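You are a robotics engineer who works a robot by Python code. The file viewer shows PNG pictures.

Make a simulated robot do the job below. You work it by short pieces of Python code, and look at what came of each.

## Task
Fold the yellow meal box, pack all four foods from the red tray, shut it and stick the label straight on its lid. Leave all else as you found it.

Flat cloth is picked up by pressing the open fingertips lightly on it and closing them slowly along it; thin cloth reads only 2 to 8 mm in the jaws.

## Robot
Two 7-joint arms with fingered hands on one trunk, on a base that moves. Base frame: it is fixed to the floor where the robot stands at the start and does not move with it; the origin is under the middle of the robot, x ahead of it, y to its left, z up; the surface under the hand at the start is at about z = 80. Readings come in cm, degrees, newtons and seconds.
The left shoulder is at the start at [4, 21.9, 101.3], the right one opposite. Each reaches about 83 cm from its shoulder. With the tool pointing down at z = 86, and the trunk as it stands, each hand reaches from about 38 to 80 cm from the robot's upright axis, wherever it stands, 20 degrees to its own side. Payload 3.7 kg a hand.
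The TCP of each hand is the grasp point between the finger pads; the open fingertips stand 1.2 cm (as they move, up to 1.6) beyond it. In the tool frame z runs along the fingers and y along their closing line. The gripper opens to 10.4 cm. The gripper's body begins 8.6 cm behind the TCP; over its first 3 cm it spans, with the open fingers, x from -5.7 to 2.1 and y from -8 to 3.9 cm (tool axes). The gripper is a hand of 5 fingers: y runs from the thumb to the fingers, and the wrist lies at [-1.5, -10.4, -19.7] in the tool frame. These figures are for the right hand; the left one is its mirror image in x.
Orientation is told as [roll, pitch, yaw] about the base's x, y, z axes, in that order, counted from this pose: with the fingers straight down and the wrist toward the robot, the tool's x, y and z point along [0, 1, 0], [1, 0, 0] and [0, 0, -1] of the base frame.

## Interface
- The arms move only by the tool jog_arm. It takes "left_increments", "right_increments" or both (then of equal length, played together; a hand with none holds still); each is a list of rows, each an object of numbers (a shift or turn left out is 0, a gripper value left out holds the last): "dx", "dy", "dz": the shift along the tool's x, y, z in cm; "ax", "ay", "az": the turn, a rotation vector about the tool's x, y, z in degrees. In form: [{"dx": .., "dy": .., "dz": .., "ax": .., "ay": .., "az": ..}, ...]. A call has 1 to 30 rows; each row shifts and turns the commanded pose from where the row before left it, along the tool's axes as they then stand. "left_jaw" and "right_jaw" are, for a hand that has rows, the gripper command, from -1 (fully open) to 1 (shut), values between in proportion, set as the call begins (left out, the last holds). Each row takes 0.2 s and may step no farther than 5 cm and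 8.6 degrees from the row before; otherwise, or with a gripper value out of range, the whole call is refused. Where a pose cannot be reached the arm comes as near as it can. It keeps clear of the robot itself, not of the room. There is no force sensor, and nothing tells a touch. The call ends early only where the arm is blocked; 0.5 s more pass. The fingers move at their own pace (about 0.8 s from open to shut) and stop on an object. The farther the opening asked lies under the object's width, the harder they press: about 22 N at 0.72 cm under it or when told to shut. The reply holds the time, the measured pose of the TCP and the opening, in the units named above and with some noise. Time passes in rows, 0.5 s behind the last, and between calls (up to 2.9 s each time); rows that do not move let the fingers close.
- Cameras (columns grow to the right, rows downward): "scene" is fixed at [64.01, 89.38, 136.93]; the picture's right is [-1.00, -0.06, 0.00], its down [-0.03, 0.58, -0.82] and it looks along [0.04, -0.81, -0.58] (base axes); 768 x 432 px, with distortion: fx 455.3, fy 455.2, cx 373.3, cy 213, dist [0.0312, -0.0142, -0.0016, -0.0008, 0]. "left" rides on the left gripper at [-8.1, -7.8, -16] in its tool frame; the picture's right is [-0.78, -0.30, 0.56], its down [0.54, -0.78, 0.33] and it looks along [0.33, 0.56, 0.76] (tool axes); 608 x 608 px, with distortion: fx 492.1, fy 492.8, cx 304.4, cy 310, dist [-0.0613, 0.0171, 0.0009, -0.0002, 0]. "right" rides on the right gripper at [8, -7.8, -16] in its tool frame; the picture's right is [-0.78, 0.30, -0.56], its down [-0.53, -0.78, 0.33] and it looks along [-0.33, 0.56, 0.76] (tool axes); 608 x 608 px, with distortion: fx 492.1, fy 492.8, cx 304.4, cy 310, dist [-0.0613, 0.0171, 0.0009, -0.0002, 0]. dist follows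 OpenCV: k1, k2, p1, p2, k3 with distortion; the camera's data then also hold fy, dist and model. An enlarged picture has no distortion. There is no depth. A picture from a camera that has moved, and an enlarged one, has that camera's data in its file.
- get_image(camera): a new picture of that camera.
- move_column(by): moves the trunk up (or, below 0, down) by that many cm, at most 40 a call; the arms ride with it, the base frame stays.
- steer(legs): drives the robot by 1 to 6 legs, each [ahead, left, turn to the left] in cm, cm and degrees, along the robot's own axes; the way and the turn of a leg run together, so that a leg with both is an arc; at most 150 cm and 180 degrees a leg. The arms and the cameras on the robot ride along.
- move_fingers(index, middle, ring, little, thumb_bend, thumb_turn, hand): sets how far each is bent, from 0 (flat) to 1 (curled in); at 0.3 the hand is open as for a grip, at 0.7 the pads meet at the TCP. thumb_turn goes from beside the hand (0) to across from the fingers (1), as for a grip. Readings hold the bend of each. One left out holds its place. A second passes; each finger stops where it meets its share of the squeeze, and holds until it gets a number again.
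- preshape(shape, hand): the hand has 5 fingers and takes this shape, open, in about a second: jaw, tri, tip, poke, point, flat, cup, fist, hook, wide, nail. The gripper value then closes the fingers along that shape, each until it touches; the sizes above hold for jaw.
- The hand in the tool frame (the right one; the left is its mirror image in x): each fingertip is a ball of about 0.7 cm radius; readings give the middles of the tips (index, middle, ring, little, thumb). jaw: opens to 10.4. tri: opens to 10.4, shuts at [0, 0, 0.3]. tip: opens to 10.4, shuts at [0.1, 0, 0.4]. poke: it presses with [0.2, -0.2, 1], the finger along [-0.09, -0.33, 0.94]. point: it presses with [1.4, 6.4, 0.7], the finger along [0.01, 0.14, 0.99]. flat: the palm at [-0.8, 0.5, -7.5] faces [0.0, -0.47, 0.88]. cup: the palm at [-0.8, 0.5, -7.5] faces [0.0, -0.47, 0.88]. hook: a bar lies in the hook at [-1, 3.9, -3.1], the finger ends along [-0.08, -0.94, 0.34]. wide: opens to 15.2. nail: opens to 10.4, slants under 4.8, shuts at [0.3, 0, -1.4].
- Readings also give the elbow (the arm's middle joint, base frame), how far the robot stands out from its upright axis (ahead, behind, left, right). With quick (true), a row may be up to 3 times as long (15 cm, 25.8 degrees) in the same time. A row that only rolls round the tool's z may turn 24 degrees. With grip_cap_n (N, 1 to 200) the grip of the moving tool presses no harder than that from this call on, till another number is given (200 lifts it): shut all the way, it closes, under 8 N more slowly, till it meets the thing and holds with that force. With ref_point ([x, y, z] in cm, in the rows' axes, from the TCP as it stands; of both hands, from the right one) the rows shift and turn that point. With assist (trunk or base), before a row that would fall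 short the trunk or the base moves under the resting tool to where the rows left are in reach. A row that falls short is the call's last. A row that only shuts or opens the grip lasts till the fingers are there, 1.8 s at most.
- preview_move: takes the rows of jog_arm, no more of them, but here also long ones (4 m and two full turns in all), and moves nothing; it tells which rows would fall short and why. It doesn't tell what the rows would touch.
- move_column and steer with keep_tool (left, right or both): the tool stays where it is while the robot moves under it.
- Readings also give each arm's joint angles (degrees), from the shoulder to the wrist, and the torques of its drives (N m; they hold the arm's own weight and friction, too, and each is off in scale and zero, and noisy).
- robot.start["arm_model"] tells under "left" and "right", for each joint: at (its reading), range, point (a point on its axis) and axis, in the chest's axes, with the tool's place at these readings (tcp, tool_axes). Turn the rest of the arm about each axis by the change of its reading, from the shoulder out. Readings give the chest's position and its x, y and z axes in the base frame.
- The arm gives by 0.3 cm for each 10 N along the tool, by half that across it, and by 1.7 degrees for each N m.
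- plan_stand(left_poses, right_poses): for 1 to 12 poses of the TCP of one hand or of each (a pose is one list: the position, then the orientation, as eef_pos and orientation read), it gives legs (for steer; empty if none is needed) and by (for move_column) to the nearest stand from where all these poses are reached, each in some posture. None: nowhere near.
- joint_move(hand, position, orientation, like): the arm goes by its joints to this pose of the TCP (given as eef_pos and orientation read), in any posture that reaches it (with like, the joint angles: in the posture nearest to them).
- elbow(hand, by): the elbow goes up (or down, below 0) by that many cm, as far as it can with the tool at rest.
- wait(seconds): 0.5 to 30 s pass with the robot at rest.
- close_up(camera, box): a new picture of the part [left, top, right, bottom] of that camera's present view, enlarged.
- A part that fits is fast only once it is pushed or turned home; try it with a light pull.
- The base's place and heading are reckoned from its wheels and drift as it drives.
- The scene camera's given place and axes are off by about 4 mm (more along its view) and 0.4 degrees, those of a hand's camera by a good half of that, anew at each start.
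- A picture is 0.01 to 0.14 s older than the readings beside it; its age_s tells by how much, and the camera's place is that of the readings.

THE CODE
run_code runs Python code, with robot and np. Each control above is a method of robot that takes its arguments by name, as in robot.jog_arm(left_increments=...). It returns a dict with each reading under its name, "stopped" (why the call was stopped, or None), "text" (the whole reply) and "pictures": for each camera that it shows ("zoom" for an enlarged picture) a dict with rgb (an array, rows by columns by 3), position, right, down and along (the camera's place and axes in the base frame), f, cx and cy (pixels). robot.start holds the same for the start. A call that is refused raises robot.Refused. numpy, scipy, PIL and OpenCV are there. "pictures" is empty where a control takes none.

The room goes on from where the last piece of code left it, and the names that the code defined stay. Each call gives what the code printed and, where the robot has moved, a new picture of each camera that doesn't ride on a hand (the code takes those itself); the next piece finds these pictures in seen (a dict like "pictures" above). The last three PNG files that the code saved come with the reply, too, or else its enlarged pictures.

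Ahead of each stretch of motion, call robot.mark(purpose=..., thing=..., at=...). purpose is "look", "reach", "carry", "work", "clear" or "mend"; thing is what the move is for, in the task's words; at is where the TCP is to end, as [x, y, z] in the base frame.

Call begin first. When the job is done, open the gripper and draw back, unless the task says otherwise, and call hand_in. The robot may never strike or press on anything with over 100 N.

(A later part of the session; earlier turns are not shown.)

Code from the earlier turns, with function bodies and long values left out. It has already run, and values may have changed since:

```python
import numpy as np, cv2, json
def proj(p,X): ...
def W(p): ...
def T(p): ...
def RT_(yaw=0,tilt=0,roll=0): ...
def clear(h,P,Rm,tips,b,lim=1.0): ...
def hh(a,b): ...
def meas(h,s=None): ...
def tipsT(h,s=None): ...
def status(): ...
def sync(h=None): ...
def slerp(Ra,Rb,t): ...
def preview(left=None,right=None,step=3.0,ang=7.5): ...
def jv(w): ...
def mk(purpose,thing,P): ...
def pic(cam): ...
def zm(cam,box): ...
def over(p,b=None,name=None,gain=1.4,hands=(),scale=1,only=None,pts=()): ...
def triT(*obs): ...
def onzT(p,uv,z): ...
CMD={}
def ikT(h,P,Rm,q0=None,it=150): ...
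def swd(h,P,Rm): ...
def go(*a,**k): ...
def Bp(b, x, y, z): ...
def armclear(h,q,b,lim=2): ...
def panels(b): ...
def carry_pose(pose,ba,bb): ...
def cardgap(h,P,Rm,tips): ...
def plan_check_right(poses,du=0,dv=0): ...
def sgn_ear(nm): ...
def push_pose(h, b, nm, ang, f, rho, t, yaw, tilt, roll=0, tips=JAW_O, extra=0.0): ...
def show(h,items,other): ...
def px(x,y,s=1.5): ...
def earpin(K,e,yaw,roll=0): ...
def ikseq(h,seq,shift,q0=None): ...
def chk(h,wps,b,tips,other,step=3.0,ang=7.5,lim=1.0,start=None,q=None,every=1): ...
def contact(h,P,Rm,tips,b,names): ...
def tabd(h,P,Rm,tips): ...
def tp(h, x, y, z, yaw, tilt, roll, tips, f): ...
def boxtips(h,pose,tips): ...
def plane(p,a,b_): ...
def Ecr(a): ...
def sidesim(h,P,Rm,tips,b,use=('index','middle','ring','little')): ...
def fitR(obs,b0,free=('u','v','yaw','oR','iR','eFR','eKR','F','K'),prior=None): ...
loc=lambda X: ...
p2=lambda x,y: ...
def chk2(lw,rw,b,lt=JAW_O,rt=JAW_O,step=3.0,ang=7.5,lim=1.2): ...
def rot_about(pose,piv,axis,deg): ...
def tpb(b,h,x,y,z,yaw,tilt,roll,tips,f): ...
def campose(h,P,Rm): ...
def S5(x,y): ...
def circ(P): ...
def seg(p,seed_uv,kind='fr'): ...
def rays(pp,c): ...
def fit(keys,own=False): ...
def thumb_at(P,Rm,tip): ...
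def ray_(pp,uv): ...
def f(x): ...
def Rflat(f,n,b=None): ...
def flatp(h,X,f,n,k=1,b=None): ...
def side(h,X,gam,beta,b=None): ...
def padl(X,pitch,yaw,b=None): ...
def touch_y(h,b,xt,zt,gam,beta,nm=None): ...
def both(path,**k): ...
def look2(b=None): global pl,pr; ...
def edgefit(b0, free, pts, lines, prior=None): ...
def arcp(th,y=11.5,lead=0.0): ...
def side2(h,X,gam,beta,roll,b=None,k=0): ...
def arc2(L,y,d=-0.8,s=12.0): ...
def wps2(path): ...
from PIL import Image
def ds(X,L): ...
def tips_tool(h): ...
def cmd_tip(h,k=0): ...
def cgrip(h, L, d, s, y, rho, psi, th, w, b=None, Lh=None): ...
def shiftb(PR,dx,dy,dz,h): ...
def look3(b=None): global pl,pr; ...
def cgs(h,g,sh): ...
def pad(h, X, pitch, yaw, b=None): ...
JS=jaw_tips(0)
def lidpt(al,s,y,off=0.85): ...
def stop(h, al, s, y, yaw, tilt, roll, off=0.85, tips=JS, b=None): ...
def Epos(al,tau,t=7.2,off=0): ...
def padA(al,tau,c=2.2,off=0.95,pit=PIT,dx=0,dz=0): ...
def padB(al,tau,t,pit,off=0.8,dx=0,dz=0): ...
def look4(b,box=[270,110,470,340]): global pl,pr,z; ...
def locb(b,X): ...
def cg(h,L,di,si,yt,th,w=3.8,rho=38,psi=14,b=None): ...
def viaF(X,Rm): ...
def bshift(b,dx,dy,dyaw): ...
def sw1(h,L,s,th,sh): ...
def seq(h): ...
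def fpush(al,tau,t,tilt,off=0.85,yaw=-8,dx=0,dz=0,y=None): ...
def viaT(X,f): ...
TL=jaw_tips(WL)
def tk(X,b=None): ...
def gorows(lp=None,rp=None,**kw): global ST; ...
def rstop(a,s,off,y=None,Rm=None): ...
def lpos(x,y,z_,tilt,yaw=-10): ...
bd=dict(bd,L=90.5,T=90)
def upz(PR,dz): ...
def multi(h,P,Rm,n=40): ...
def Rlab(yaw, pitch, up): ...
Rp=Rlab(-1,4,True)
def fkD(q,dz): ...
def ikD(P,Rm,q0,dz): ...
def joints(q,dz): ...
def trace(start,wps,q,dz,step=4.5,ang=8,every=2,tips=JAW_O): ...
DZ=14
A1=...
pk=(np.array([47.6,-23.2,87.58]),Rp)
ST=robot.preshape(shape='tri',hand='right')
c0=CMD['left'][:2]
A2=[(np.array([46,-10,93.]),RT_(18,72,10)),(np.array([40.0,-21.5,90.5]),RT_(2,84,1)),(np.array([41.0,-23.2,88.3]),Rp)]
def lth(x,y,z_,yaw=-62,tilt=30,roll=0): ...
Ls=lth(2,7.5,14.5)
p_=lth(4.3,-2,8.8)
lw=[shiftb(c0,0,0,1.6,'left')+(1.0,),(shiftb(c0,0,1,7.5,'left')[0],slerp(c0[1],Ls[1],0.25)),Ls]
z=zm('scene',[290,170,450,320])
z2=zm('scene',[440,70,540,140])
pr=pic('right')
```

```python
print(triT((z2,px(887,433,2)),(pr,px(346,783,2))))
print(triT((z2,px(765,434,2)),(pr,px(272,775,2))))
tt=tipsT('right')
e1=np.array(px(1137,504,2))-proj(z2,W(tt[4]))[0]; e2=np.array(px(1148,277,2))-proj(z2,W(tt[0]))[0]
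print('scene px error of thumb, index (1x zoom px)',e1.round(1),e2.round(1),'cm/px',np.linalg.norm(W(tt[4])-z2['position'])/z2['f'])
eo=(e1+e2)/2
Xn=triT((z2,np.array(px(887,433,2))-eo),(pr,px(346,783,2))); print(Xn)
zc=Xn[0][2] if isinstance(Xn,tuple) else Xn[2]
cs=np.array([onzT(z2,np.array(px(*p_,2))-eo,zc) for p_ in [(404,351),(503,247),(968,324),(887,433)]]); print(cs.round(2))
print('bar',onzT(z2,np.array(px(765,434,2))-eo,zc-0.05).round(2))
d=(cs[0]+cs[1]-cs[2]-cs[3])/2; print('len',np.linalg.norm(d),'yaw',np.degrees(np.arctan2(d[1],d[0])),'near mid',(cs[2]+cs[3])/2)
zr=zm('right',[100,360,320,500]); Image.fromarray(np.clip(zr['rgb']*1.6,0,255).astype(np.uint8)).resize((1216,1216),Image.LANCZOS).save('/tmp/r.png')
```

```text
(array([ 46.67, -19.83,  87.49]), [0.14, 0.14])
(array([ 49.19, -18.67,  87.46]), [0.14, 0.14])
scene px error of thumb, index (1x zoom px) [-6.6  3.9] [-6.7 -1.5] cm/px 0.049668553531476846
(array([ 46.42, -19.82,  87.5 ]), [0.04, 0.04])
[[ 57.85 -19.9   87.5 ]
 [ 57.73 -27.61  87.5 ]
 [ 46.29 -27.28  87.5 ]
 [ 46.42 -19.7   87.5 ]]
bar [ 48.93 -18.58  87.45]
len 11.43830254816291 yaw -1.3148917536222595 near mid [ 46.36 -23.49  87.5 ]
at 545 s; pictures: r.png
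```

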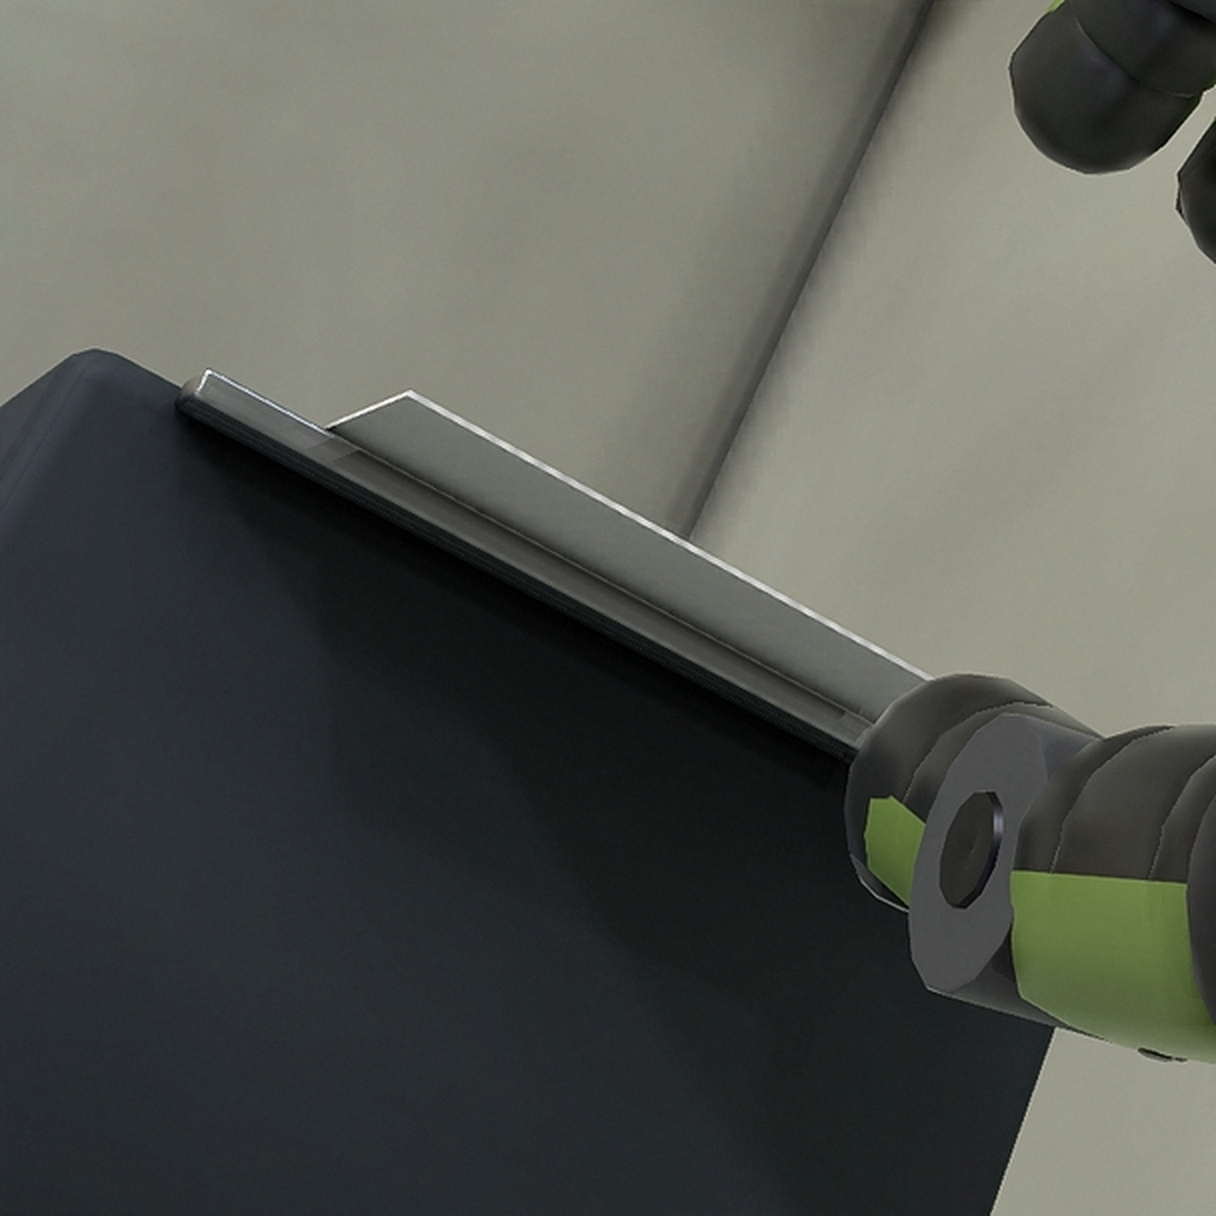

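```python
Rp=Rlab(-1.2,1.5,True); pk=(np.array([47.3,-23.55,87.55]),Rp)
rw=[(np.array([44.0,-23.45,87.6]),Rp,1.8),pk+(1.2,)]
r=preview(right=rw)
mk('reach','label',pk[0])
go(right=rw)
print([t.round(2).tolist() for t in tipsT('right')])
z2=zm('scene',[440,70,540,140]); Image.fromarray(np.clip(z2['rgb']*1.4,0,255).astype(np.uint8)).resize((1536,870),Image.LANCZOS).save('/tmp/z2.png')
pr=pic('right'); Image.fromarray(np.clip(pr['rgb']*1.4,0,255).astype(np.uint8)).resize((1216,1216),Image.LANCZOS).save('/tmp/r.png')
```

```text
rows 5 every row is in reach
right fingertips at the last pose, as now bent (base frame): [[35.0, -39.6, 90.3], [34.2, -41.2, 90.3], [28.2, -40.2, 87.0], [27.1, -40.9, 87.0], [34.5, -40.3, 84.8]]
t 546.9 stopped None
left P [57.21 53.34 96.44] ytr [-59.   29.7  -0.2] err [ 0.12 -0.03 -0.05] [ 0.2  0.3 -0.1] w 5.39 q [ 68  26 -25  74  83 -74 -31] tau [16.8, 1.22, 4.67, 4.43, 0.45, 0.94, 0.09]
   tips [[58.35, 50.31, 97.75], [59.73, 51.22, 97.79], [61.2, 52.2, 98.16], [62.1, 53.38, 99.17], [55.74, 55.82, 94.45]] bend [0.49, 0.5, 0.49, 0.5, 0.49, 1.0]
right P [ 47.39 -23.53  87.55] ytr [-1.6 88.5 -0.1] err [0.09 0.02 0.  ] [-0.1 -0.  -0.4] w 4.02 q [  61   75 -103   51   89   77   24] tau [6.18, 9.8, 4.24, -2.13, 0.1, 0.43, 0.0]
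   tips [[47.91, -22.59, 90.19], [47.75, -24.48, 90.25], [41.82, -25.89, 86.97], [41.11, -26.91, 86.92], [47.62, -23.53, 84.79]] bend [0.55, 0.55, 0.95, 0.96, 0.55, 1.0]
[[47.91, -22.59, 90.19], [47.75, -24.48, 90.25], [41.82, -25.89, 86.97], [41.11, -26.91, 86.92], [47.62, -23.53, 84.79]]
at 547 s; pictures: scene, z2.png, r.png
```

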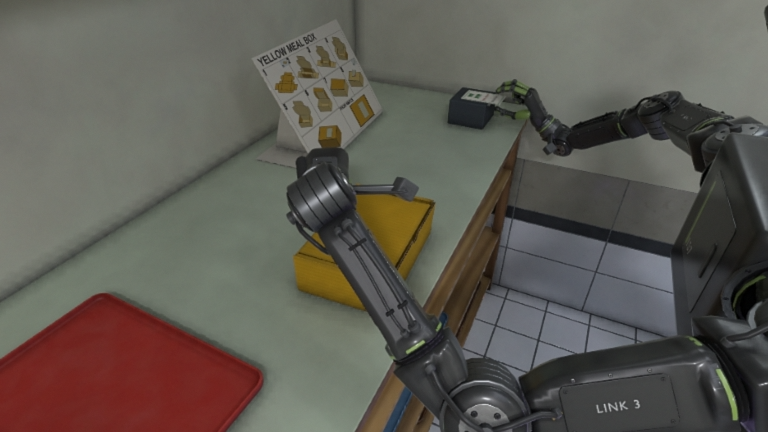

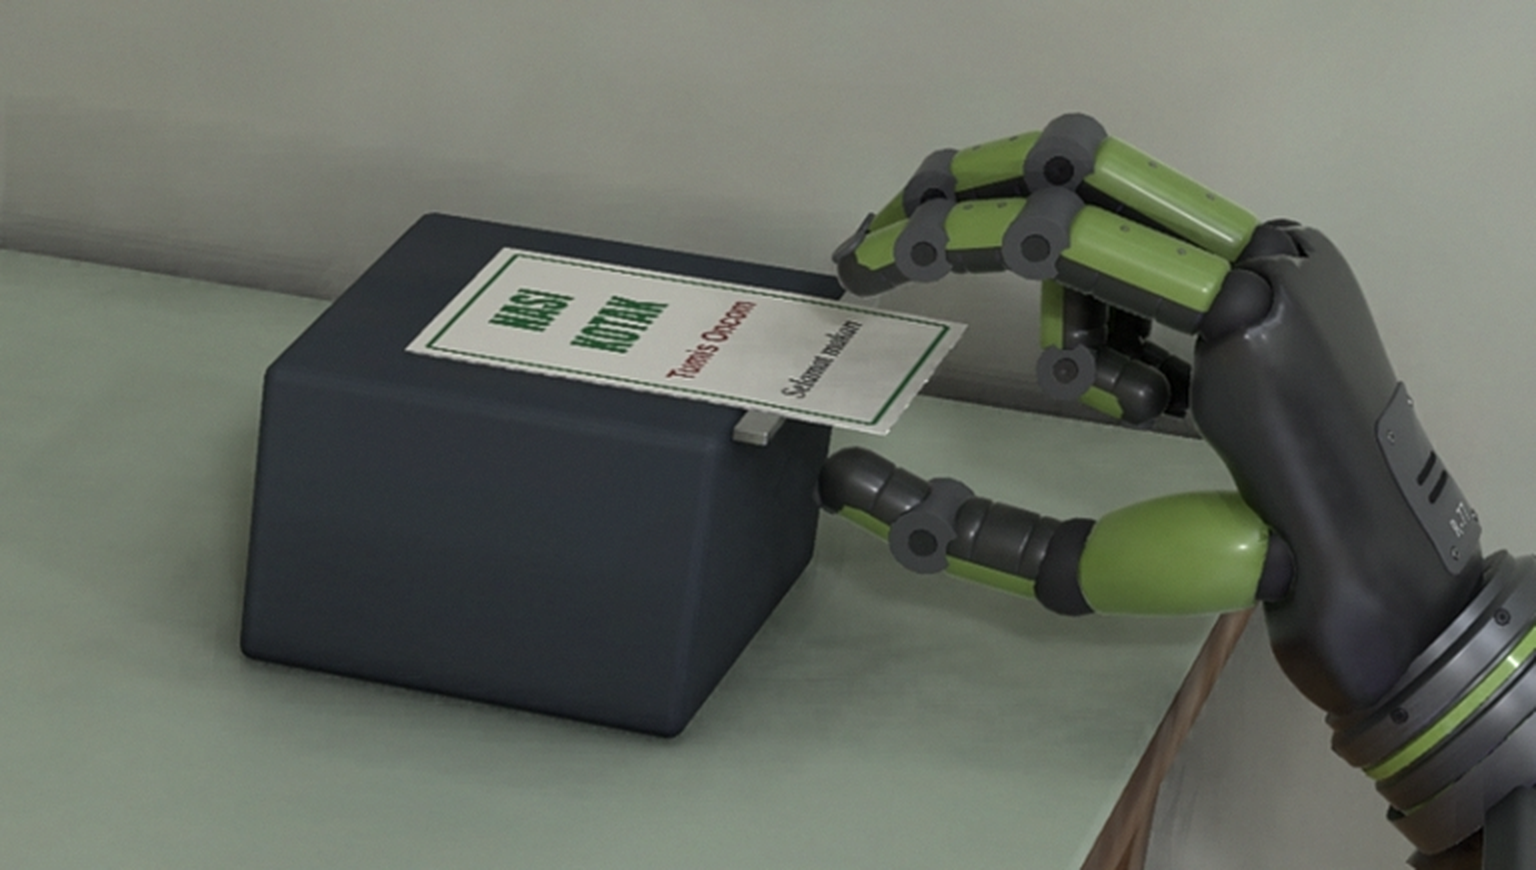

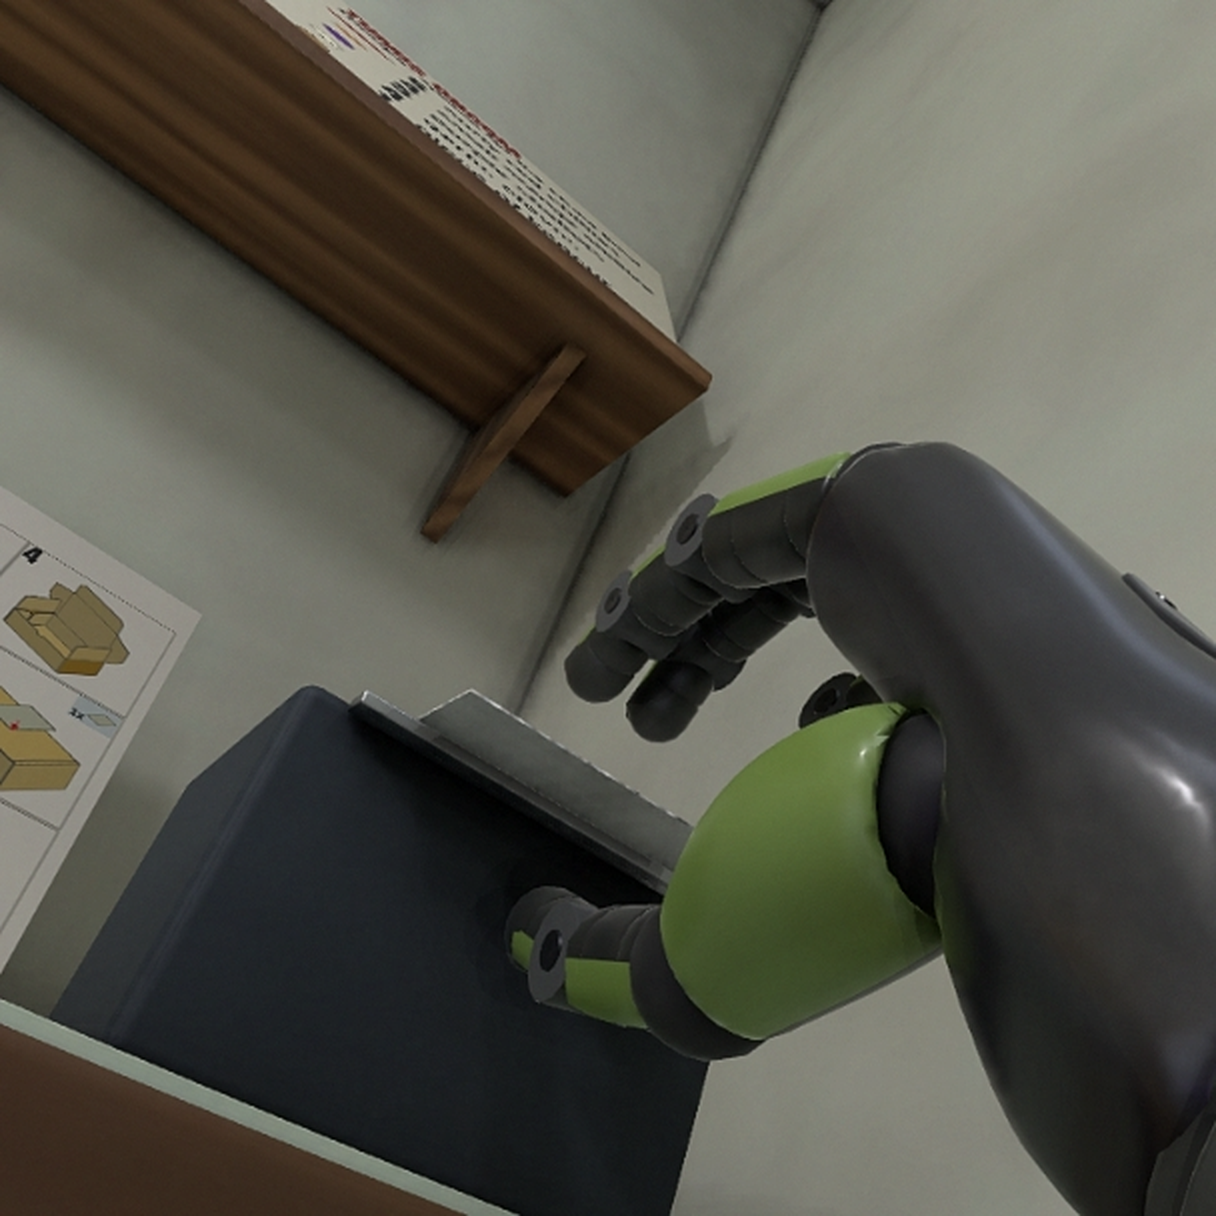

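```python
zk=zm('right',[0,300,110,420]); Image.fromarray(np.clip(zk['rgb']*1.5,0,255).astype(np.uint8)).save('/tmp/zk.png')
ST=robot.jog_arm(right_increments=[{'dx':0}],right_jaw=1.0,grip_cap_n=12)
print(ST['clock'],ST['right_gripper_width'],tips_tool('right').round(2).tolist(),ST['right_bend'])
z2=zm('scene',[440,70,540,140]); Image.fromarray(np.clip(z2['rgb']*1.4,0,255).astype(np.uint8)).resize((1536,870),Image.LANCZOS).save('/tmp/z2.png')
pr=pic('right'); Image.fromarray(np.clip(pr['rgb']*1.4,0,255).astype(np.uint8)).resize((1216,1216),Image.LANCZOS).save('/tmp/r.png')
```

```text
549.4 0.01 [[0.79, 0.66, 0.43], [-0.89, 0.6, 0.26], [-2.5, -0.66, -6.02], [-3.64, -0.71, -6.6], [0.01, -0.35, 0.18]] [0.7, 0.7, 0.98, 0.99, 0.7, 1.0]
at 549 s; pictures: scene, zk.png, z2.png, r.png
```

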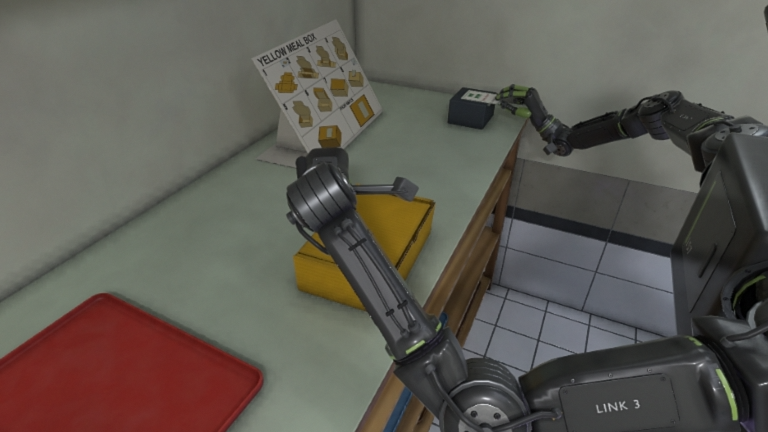

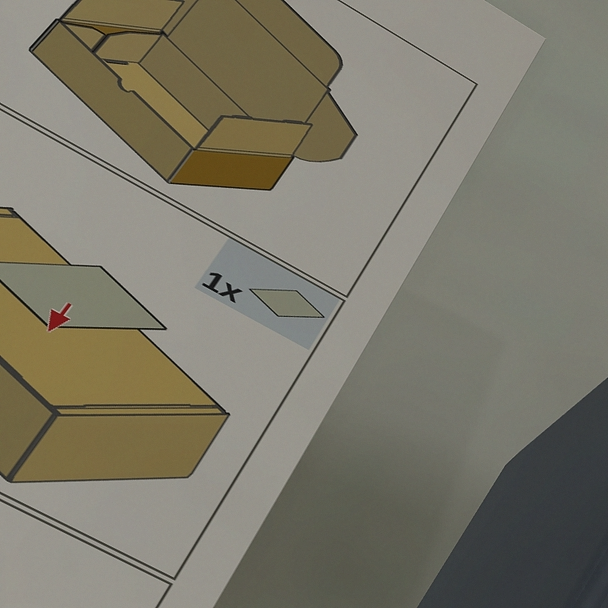

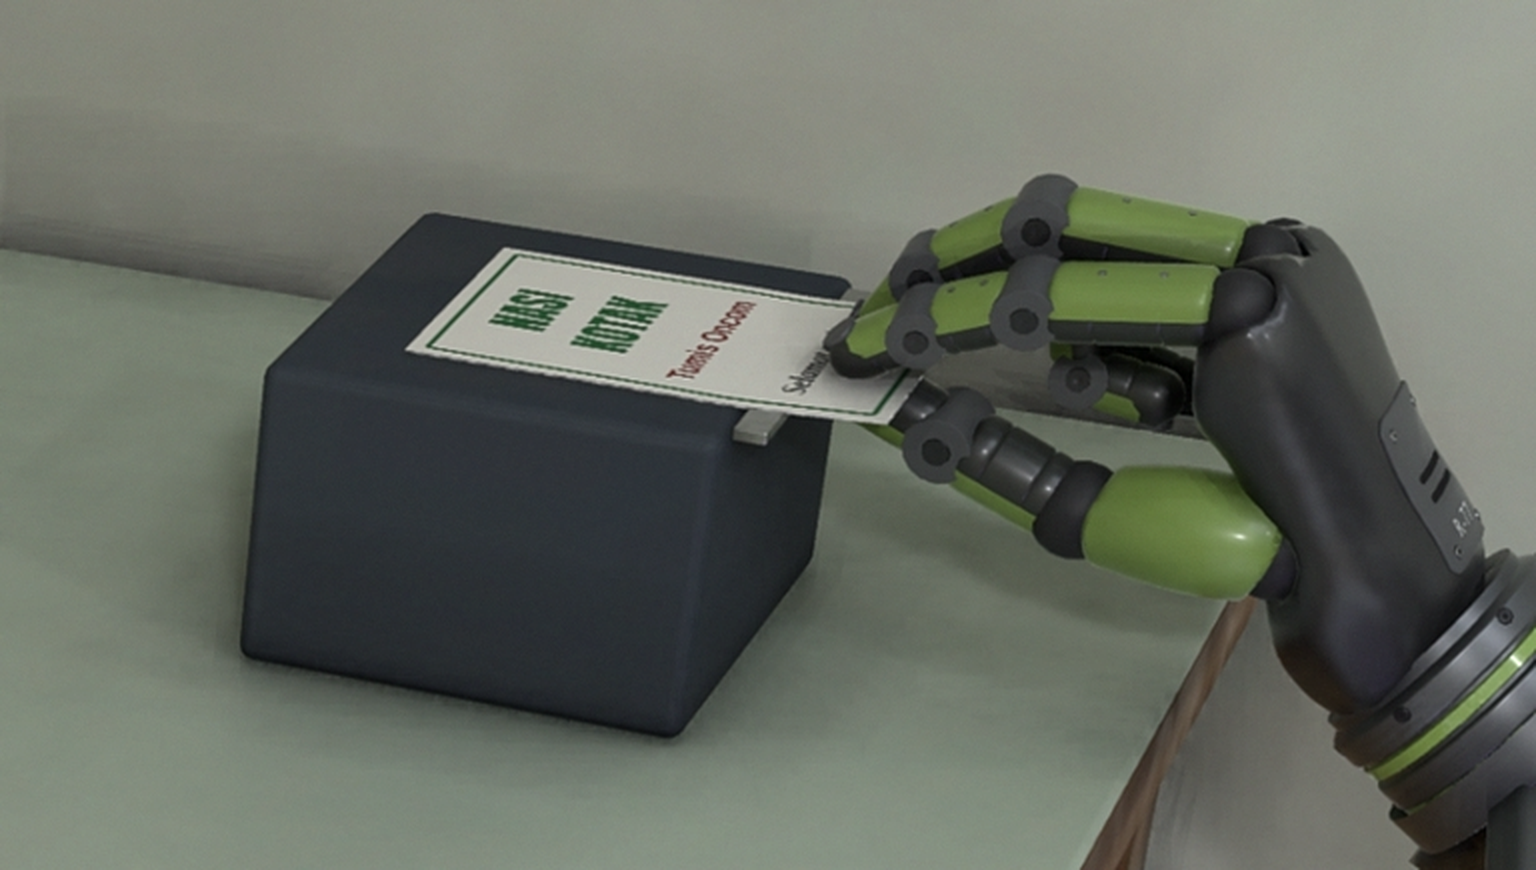

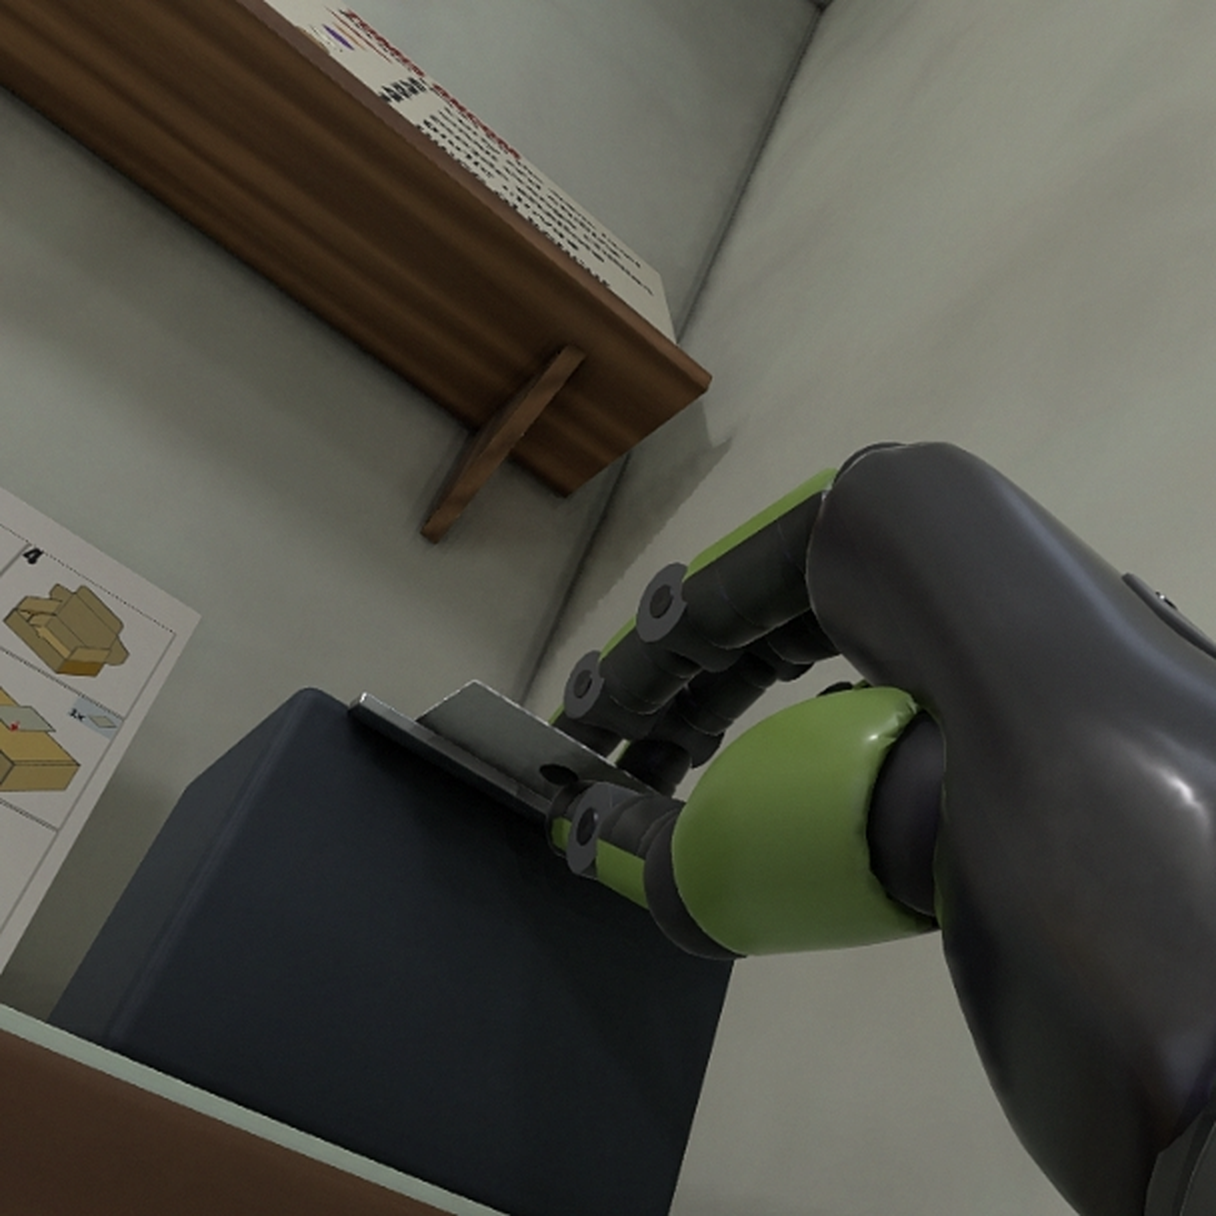

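```python
mk('carry','label',Bp(bd,-4.6,-2,11))
rw=[(pk[0]+np.array([0.1,0,0.7]),Rlab(-1.2,6,True),0.5),(pk[0]+np.array([0.4,0,1.6]),Rlab(-1.2,12,True),0.6)]
go(right=rw)
print(ST['clock'],ST['right_gripper_width'],tips_tool('right').round(2).tolist(),ST['right_bend'])
def lookD():
    global z2,pr
    z2=zm('scene',[440,65,540,135]); Image.fromarray(np.clip(z2['rgb']*1.4,0,255).astype(np.uint8)).resize((1536,870),Image.LANCZOS).save('/tmp/z2.png')
    pr=pic('right'); Image.fromarray(np.clip(pr['rgb']*1.4,0,255).astype(np.uint8)).resize((1216,1216),Image.LANCZOS).save('/tmp/r.png')
lookD()
```

```text
t 550.5 stopped None
left P [57.23 53.32 96.42] ytr [-59.   29.7  -0.2] err [ 0.15 -0.05 -0.07] [ 0.2  0.3 -0.1] w 5.39 q [ 68  26 -25  74  83 -74 -31] tau [16.72, 1.34, 4.3, 4.38, 0.49, 0.86, 0.11]
   tips [[58.37, 50.28, 97.73], [59.75, 51.19, 97.77], [61.23, 52.18, 98.14], [62.12, 53.35, 99.15], [55.76, 55.8, 94.43]] bend [0.49, 0.5, 0.49, 0.5, 0.49, 1.0]
right P [ 47.69 -23.39  89.15] ytr [-1.3 78.   0. ] err [-0.01  0.16  0.  ] [-0.  -0.  -0.1] w 0.01 q [  69   84 -102   62   80   60   24] tau [5.33, 7.86, 5.42, -1.73, 0.19, 0.65, -0.1]
   tips [[48.27, -22.62, 89.71], [48.13, -24.31, 89.57], [41.15, -25.71, 89.93], [40.6, -26.95, 90.03], [47.8, -23.39, 88.77]] bend [0.7, 0.7, 1.0, 1.0, 0.7, 1.0]
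550.5 0.01 [[0.79, 0.66, 0.43], [-0.91, 0.51, 0.36], [-2.46, -0.59, -6.51], [-3.72, -0.6, -7.04], [0.01, -0.35, 0.18]] [0.7, 0.7, 1.0, 1.0, 0.7, 1.0]
at 550 s; pictures: scene, z2.png, r.png
```

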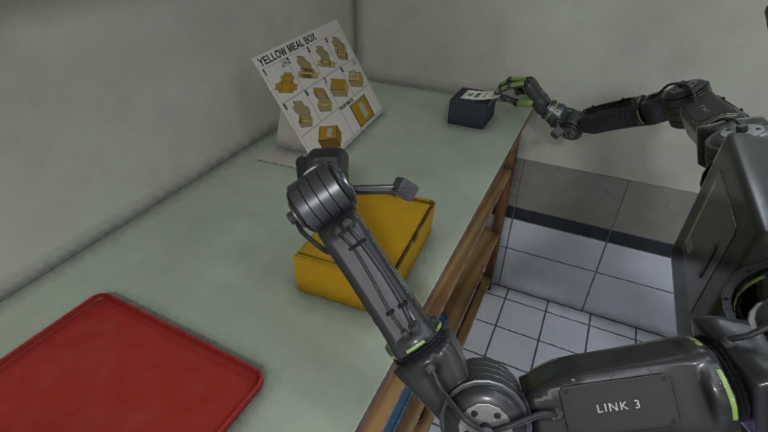

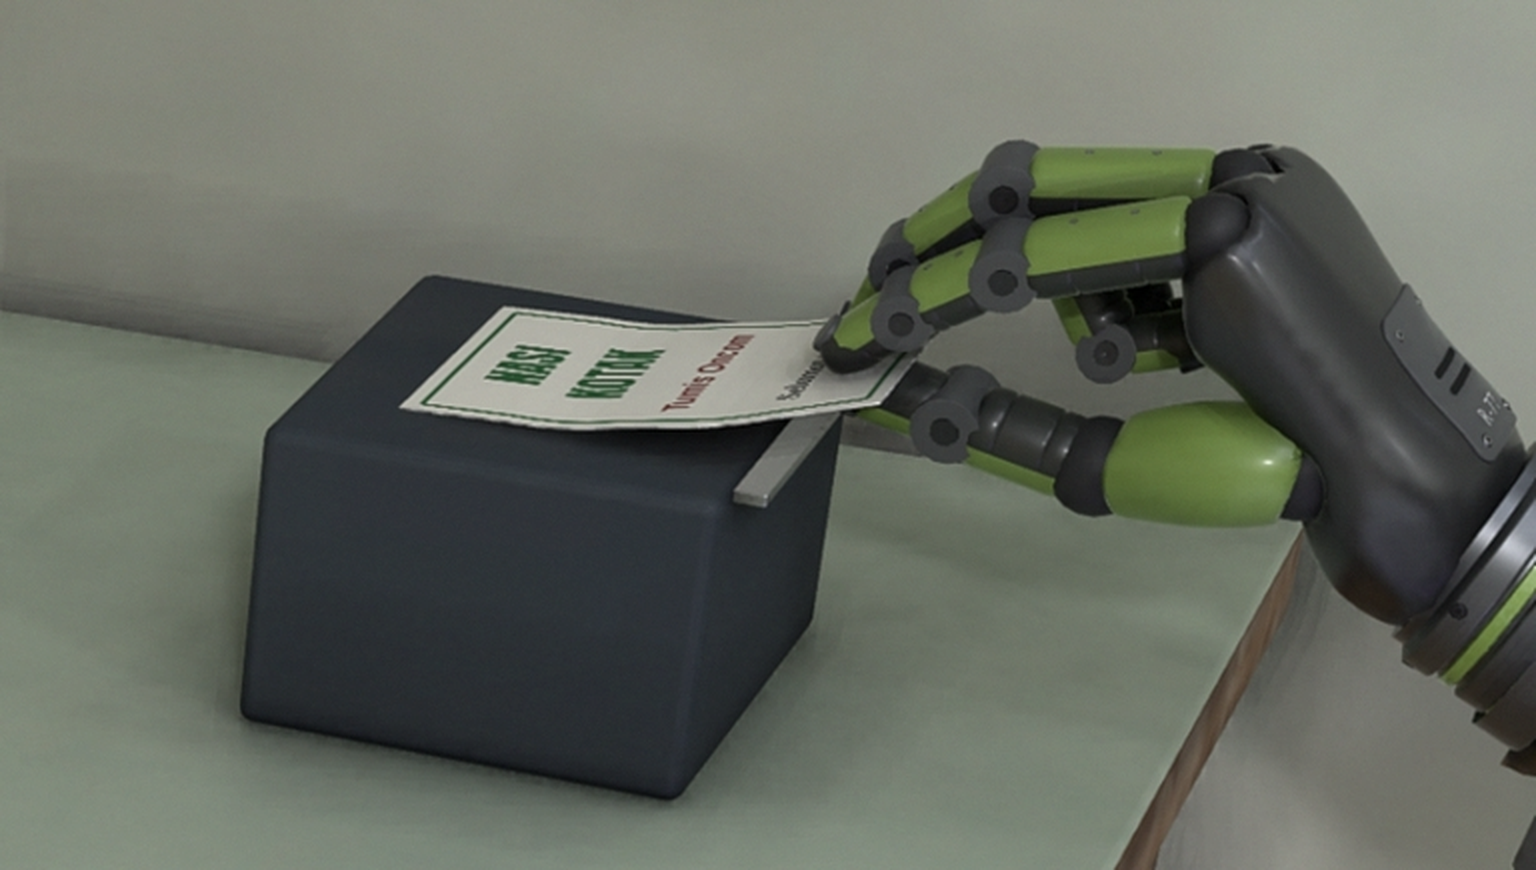

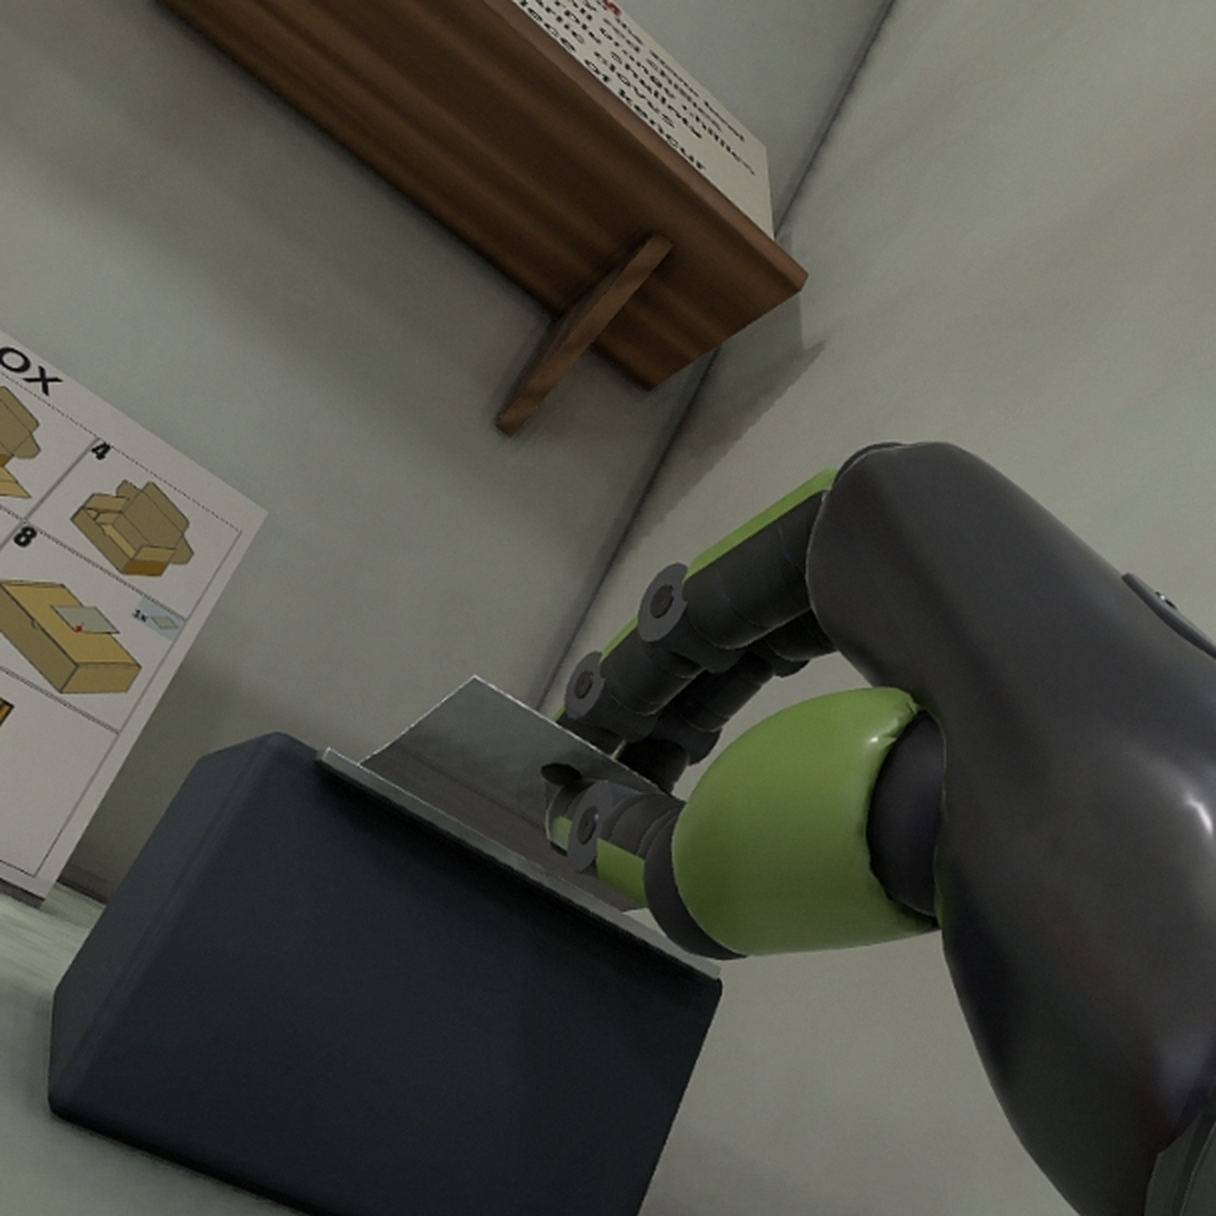

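```python
status()
import inspect
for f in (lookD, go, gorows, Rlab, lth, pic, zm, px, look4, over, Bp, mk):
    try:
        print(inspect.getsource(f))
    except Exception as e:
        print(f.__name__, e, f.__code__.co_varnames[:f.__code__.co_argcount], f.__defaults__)
lookD()
```

```text
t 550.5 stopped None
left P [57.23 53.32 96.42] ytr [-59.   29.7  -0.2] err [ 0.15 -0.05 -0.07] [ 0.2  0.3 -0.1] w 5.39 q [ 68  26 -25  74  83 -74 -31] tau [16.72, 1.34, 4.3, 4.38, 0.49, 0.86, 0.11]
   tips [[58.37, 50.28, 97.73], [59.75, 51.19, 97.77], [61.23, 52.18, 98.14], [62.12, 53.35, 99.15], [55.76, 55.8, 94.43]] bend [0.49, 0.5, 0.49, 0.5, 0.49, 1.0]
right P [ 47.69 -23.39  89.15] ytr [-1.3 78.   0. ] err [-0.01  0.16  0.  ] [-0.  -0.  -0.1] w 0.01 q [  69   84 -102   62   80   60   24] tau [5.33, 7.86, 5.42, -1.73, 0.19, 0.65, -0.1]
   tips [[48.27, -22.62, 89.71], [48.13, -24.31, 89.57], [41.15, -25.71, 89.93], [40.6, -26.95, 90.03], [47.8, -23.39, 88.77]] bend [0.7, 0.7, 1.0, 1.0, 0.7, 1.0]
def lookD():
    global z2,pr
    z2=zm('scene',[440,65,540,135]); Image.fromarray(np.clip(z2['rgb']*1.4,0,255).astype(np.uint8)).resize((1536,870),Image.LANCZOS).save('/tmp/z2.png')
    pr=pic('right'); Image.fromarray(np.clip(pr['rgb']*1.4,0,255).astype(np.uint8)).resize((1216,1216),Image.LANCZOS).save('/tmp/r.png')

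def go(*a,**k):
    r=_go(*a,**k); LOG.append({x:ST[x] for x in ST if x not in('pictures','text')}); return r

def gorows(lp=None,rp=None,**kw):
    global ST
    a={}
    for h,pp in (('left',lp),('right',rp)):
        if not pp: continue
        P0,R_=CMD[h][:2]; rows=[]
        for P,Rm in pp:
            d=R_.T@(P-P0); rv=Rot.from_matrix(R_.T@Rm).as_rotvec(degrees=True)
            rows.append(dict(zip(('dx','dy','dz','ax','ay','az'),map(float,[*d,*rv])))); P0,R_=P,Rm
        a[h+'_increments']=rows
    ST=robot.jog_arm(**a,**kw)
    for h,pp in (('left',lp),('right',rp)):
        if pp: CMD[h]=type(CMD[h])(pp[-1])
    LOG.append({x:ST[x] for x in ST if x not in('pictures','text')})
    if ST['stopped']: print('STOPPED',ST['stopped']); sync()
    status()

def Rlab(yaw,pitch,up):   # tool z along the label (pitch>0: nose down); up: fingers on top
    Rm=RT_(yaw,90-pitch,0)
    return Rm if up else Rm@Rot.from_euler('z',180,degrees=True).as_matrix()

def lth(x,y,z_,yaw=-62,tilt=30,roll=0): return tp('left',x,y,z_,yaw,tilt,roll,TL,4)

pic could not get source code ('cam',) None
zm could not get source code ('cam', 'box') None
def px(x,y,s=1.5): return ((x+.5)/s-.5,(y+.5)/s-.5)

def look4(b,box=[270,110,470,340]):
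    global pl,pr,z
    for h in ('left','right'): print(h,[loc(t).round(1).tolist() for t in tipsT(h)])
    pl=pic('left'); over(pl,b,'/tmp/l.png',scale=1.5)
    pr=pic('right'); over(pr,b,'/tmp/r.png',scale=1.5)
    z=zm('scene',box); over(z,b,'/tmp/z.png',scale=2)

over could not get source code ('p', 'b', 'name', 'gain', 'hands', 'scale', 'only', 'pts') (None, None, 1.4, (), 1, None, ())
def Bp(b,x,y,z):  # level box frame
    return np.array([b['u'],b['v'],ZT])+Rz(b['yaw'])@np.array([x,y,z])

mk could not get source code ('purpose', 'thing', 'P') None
at 550 s; pictures: z2.png, r.png
```

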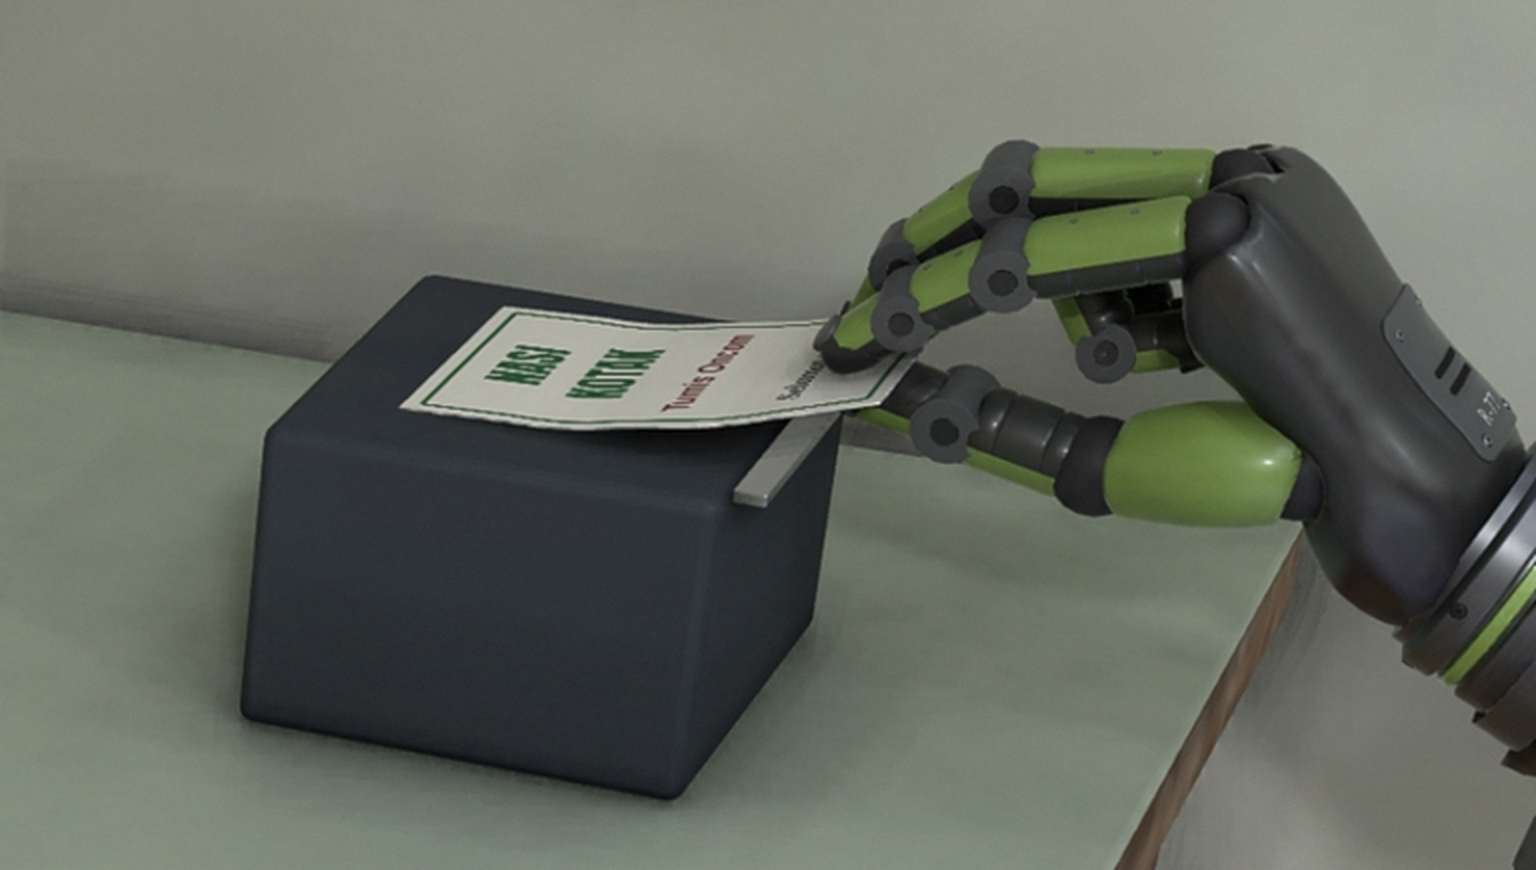

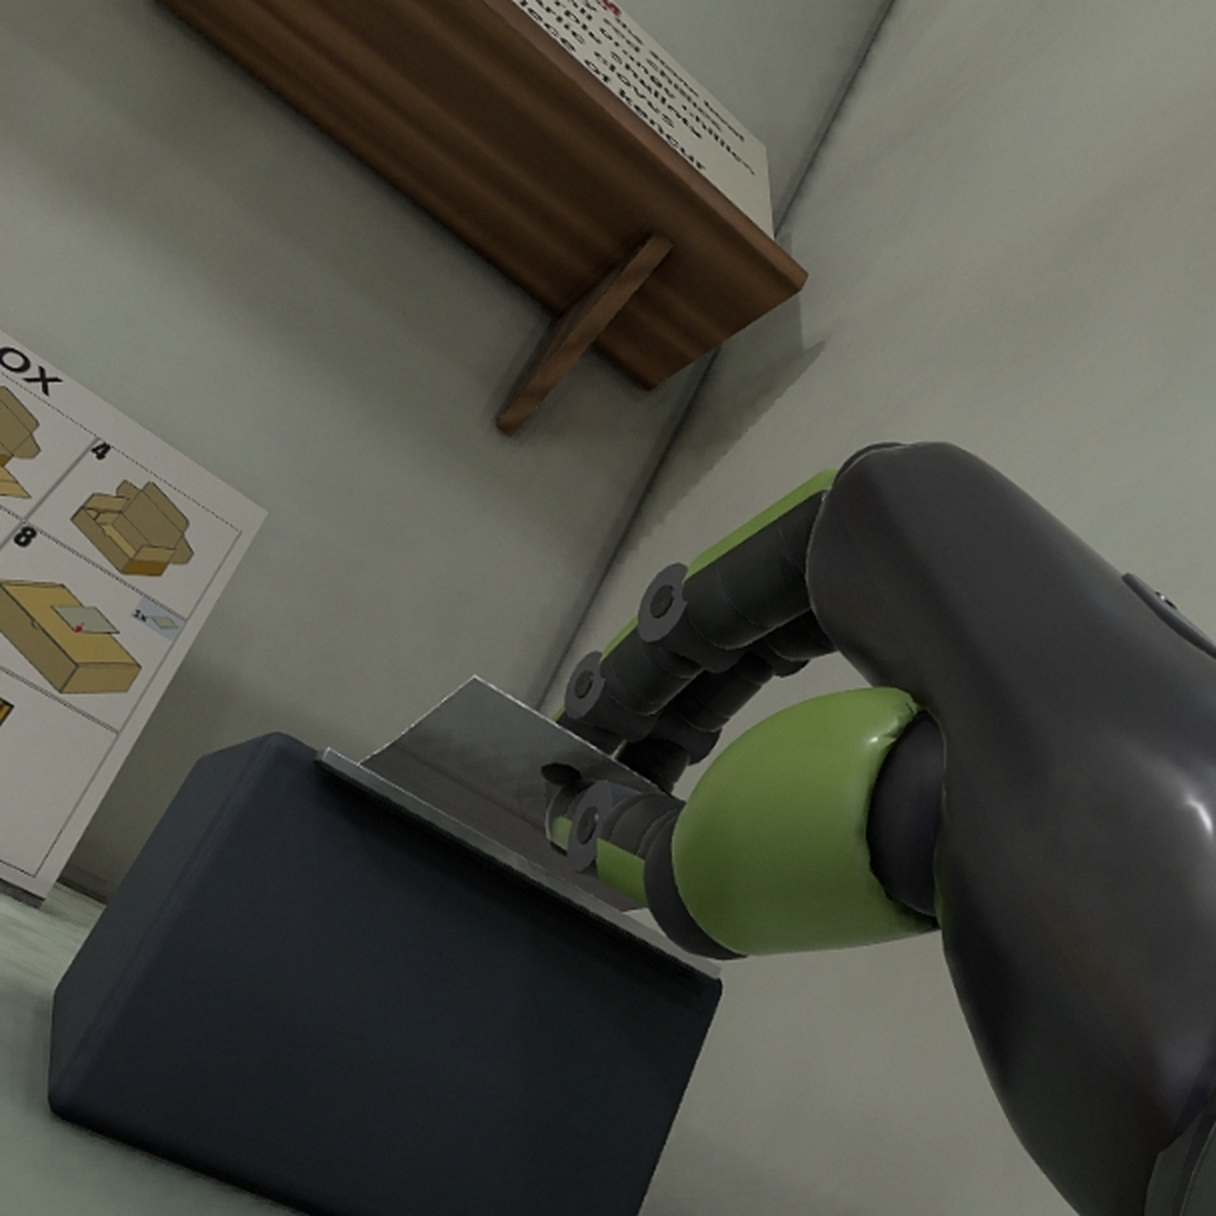

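```python
mk('carry','label',np.array([48.3,-23.55,92.6]))
go(right=[(np.array([48.3,-23.55,92.6]),Rlab(-1.2,14,True),0.6)])
status()
def lookD(box=[435,45,545,135]):
    global z2,pr
    z2=zm('scene',box); im=Image.fromarray(np.clip(z2['rgb']*1.4,0,255).astype(np.uint8)); im.resize((1400,int(1400*im.size[1]/im.size[0])),Image.LANCZOS).save('/tmp/z2.png')
    pr=pic('right'); Image.fromarray(np.clip(pr['rgb']*1.4,0,255).astype(np.uint8)).resize((1216,1216),Image.LANCZOS).save('/tmp/r.png')
lookD()
```

```text
t 552.1 stopped None
left P [57.2  53.35 96.44] ytr [-59.   29.7  -0.2] err [ 0.11 -0.02 -0.05] [ 0.2  0.3 -0.1] w 5.39 q [ 68  26 -25  74  83 -74 -31] tau [16.48, 1.27, 4.51, 4.25, 0.47, 0.92, 0.12]
   tips [[58.34, 50.31, 97.75], [59.72, 51.22, 97.79], [61.19, 52.21, 98.16], [62.09, 53.38, 99.17], [55.73, 55.83, 94.45]] bend [0.49, 0.5, 0.49, 0.5, 0.49, 1.0]
right P [ 48.34 -23.56  92.77] ytr [-1.5 76.3 -0.1] err [ 0.04 -0.01  0.17] [-0.1 -0.3 -0.3] w 0.01 q [ 73  87 -98  66  74  51  26] tau [5.27, 6.02, 6.03, -1.45, 0.17, 0.55, -0.09]
   tips [[48.94, -22.79, 93.31], [48.79, -24.48, 93.18], [41.84, -25.81, 93.84], [41.26, -27.1, 93.86], [48.43, -23.55, 92.39]] bend [0.7, 0.7, 1.0, 1.0, 0.7, 1.0]
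t 552.1 stopped None
left P [57.2  53.35 96.44] ytr [-59.   29.7  -0.2] err [ 0.11 -0.02 -0.05] [ 0.2  0.3 -0.1] w 5.39 q [ 68  26 -25  74  83 -74 -31] tau [16.48, 1.27, 4.51, 4.25, 0.47, 0.92, 0.12]
   tips [[58.34, 50.31, 97.75], [59.72, 51.22, 97.79], [61.19, 52.21, 98.16], [62.09, 53.38, 99.17], [55.73, 55.83, 94.45]] bend [0.49, 0.5, 0.49, 0.5, 0.49, 1.0]
right P [ 48.34 -23.56  92.77] ytr [-1.5 76.3 -0.1] err [ 0.04 -0.01  0.17] [-0.1 -0.3 -0.3] w 0.01 q [ 73  87 -98  66  74  51  26] tau [5.27, 6.02, 6.03, -1.45, 0.17, 0.55, -0.09]
   tips [[48.94, -22.79, 93.31], [48.79, -24.48, 93.18], [41.84, -25.81, 93.84], [41.26, -27.1, 93.86], [48.43, -23.55, 92.39]] bend [0.7, 0.7, 1.0, 1.0, 0.7, 1.0]
at 552 s; pictures: scene, z2.png, r.png
```

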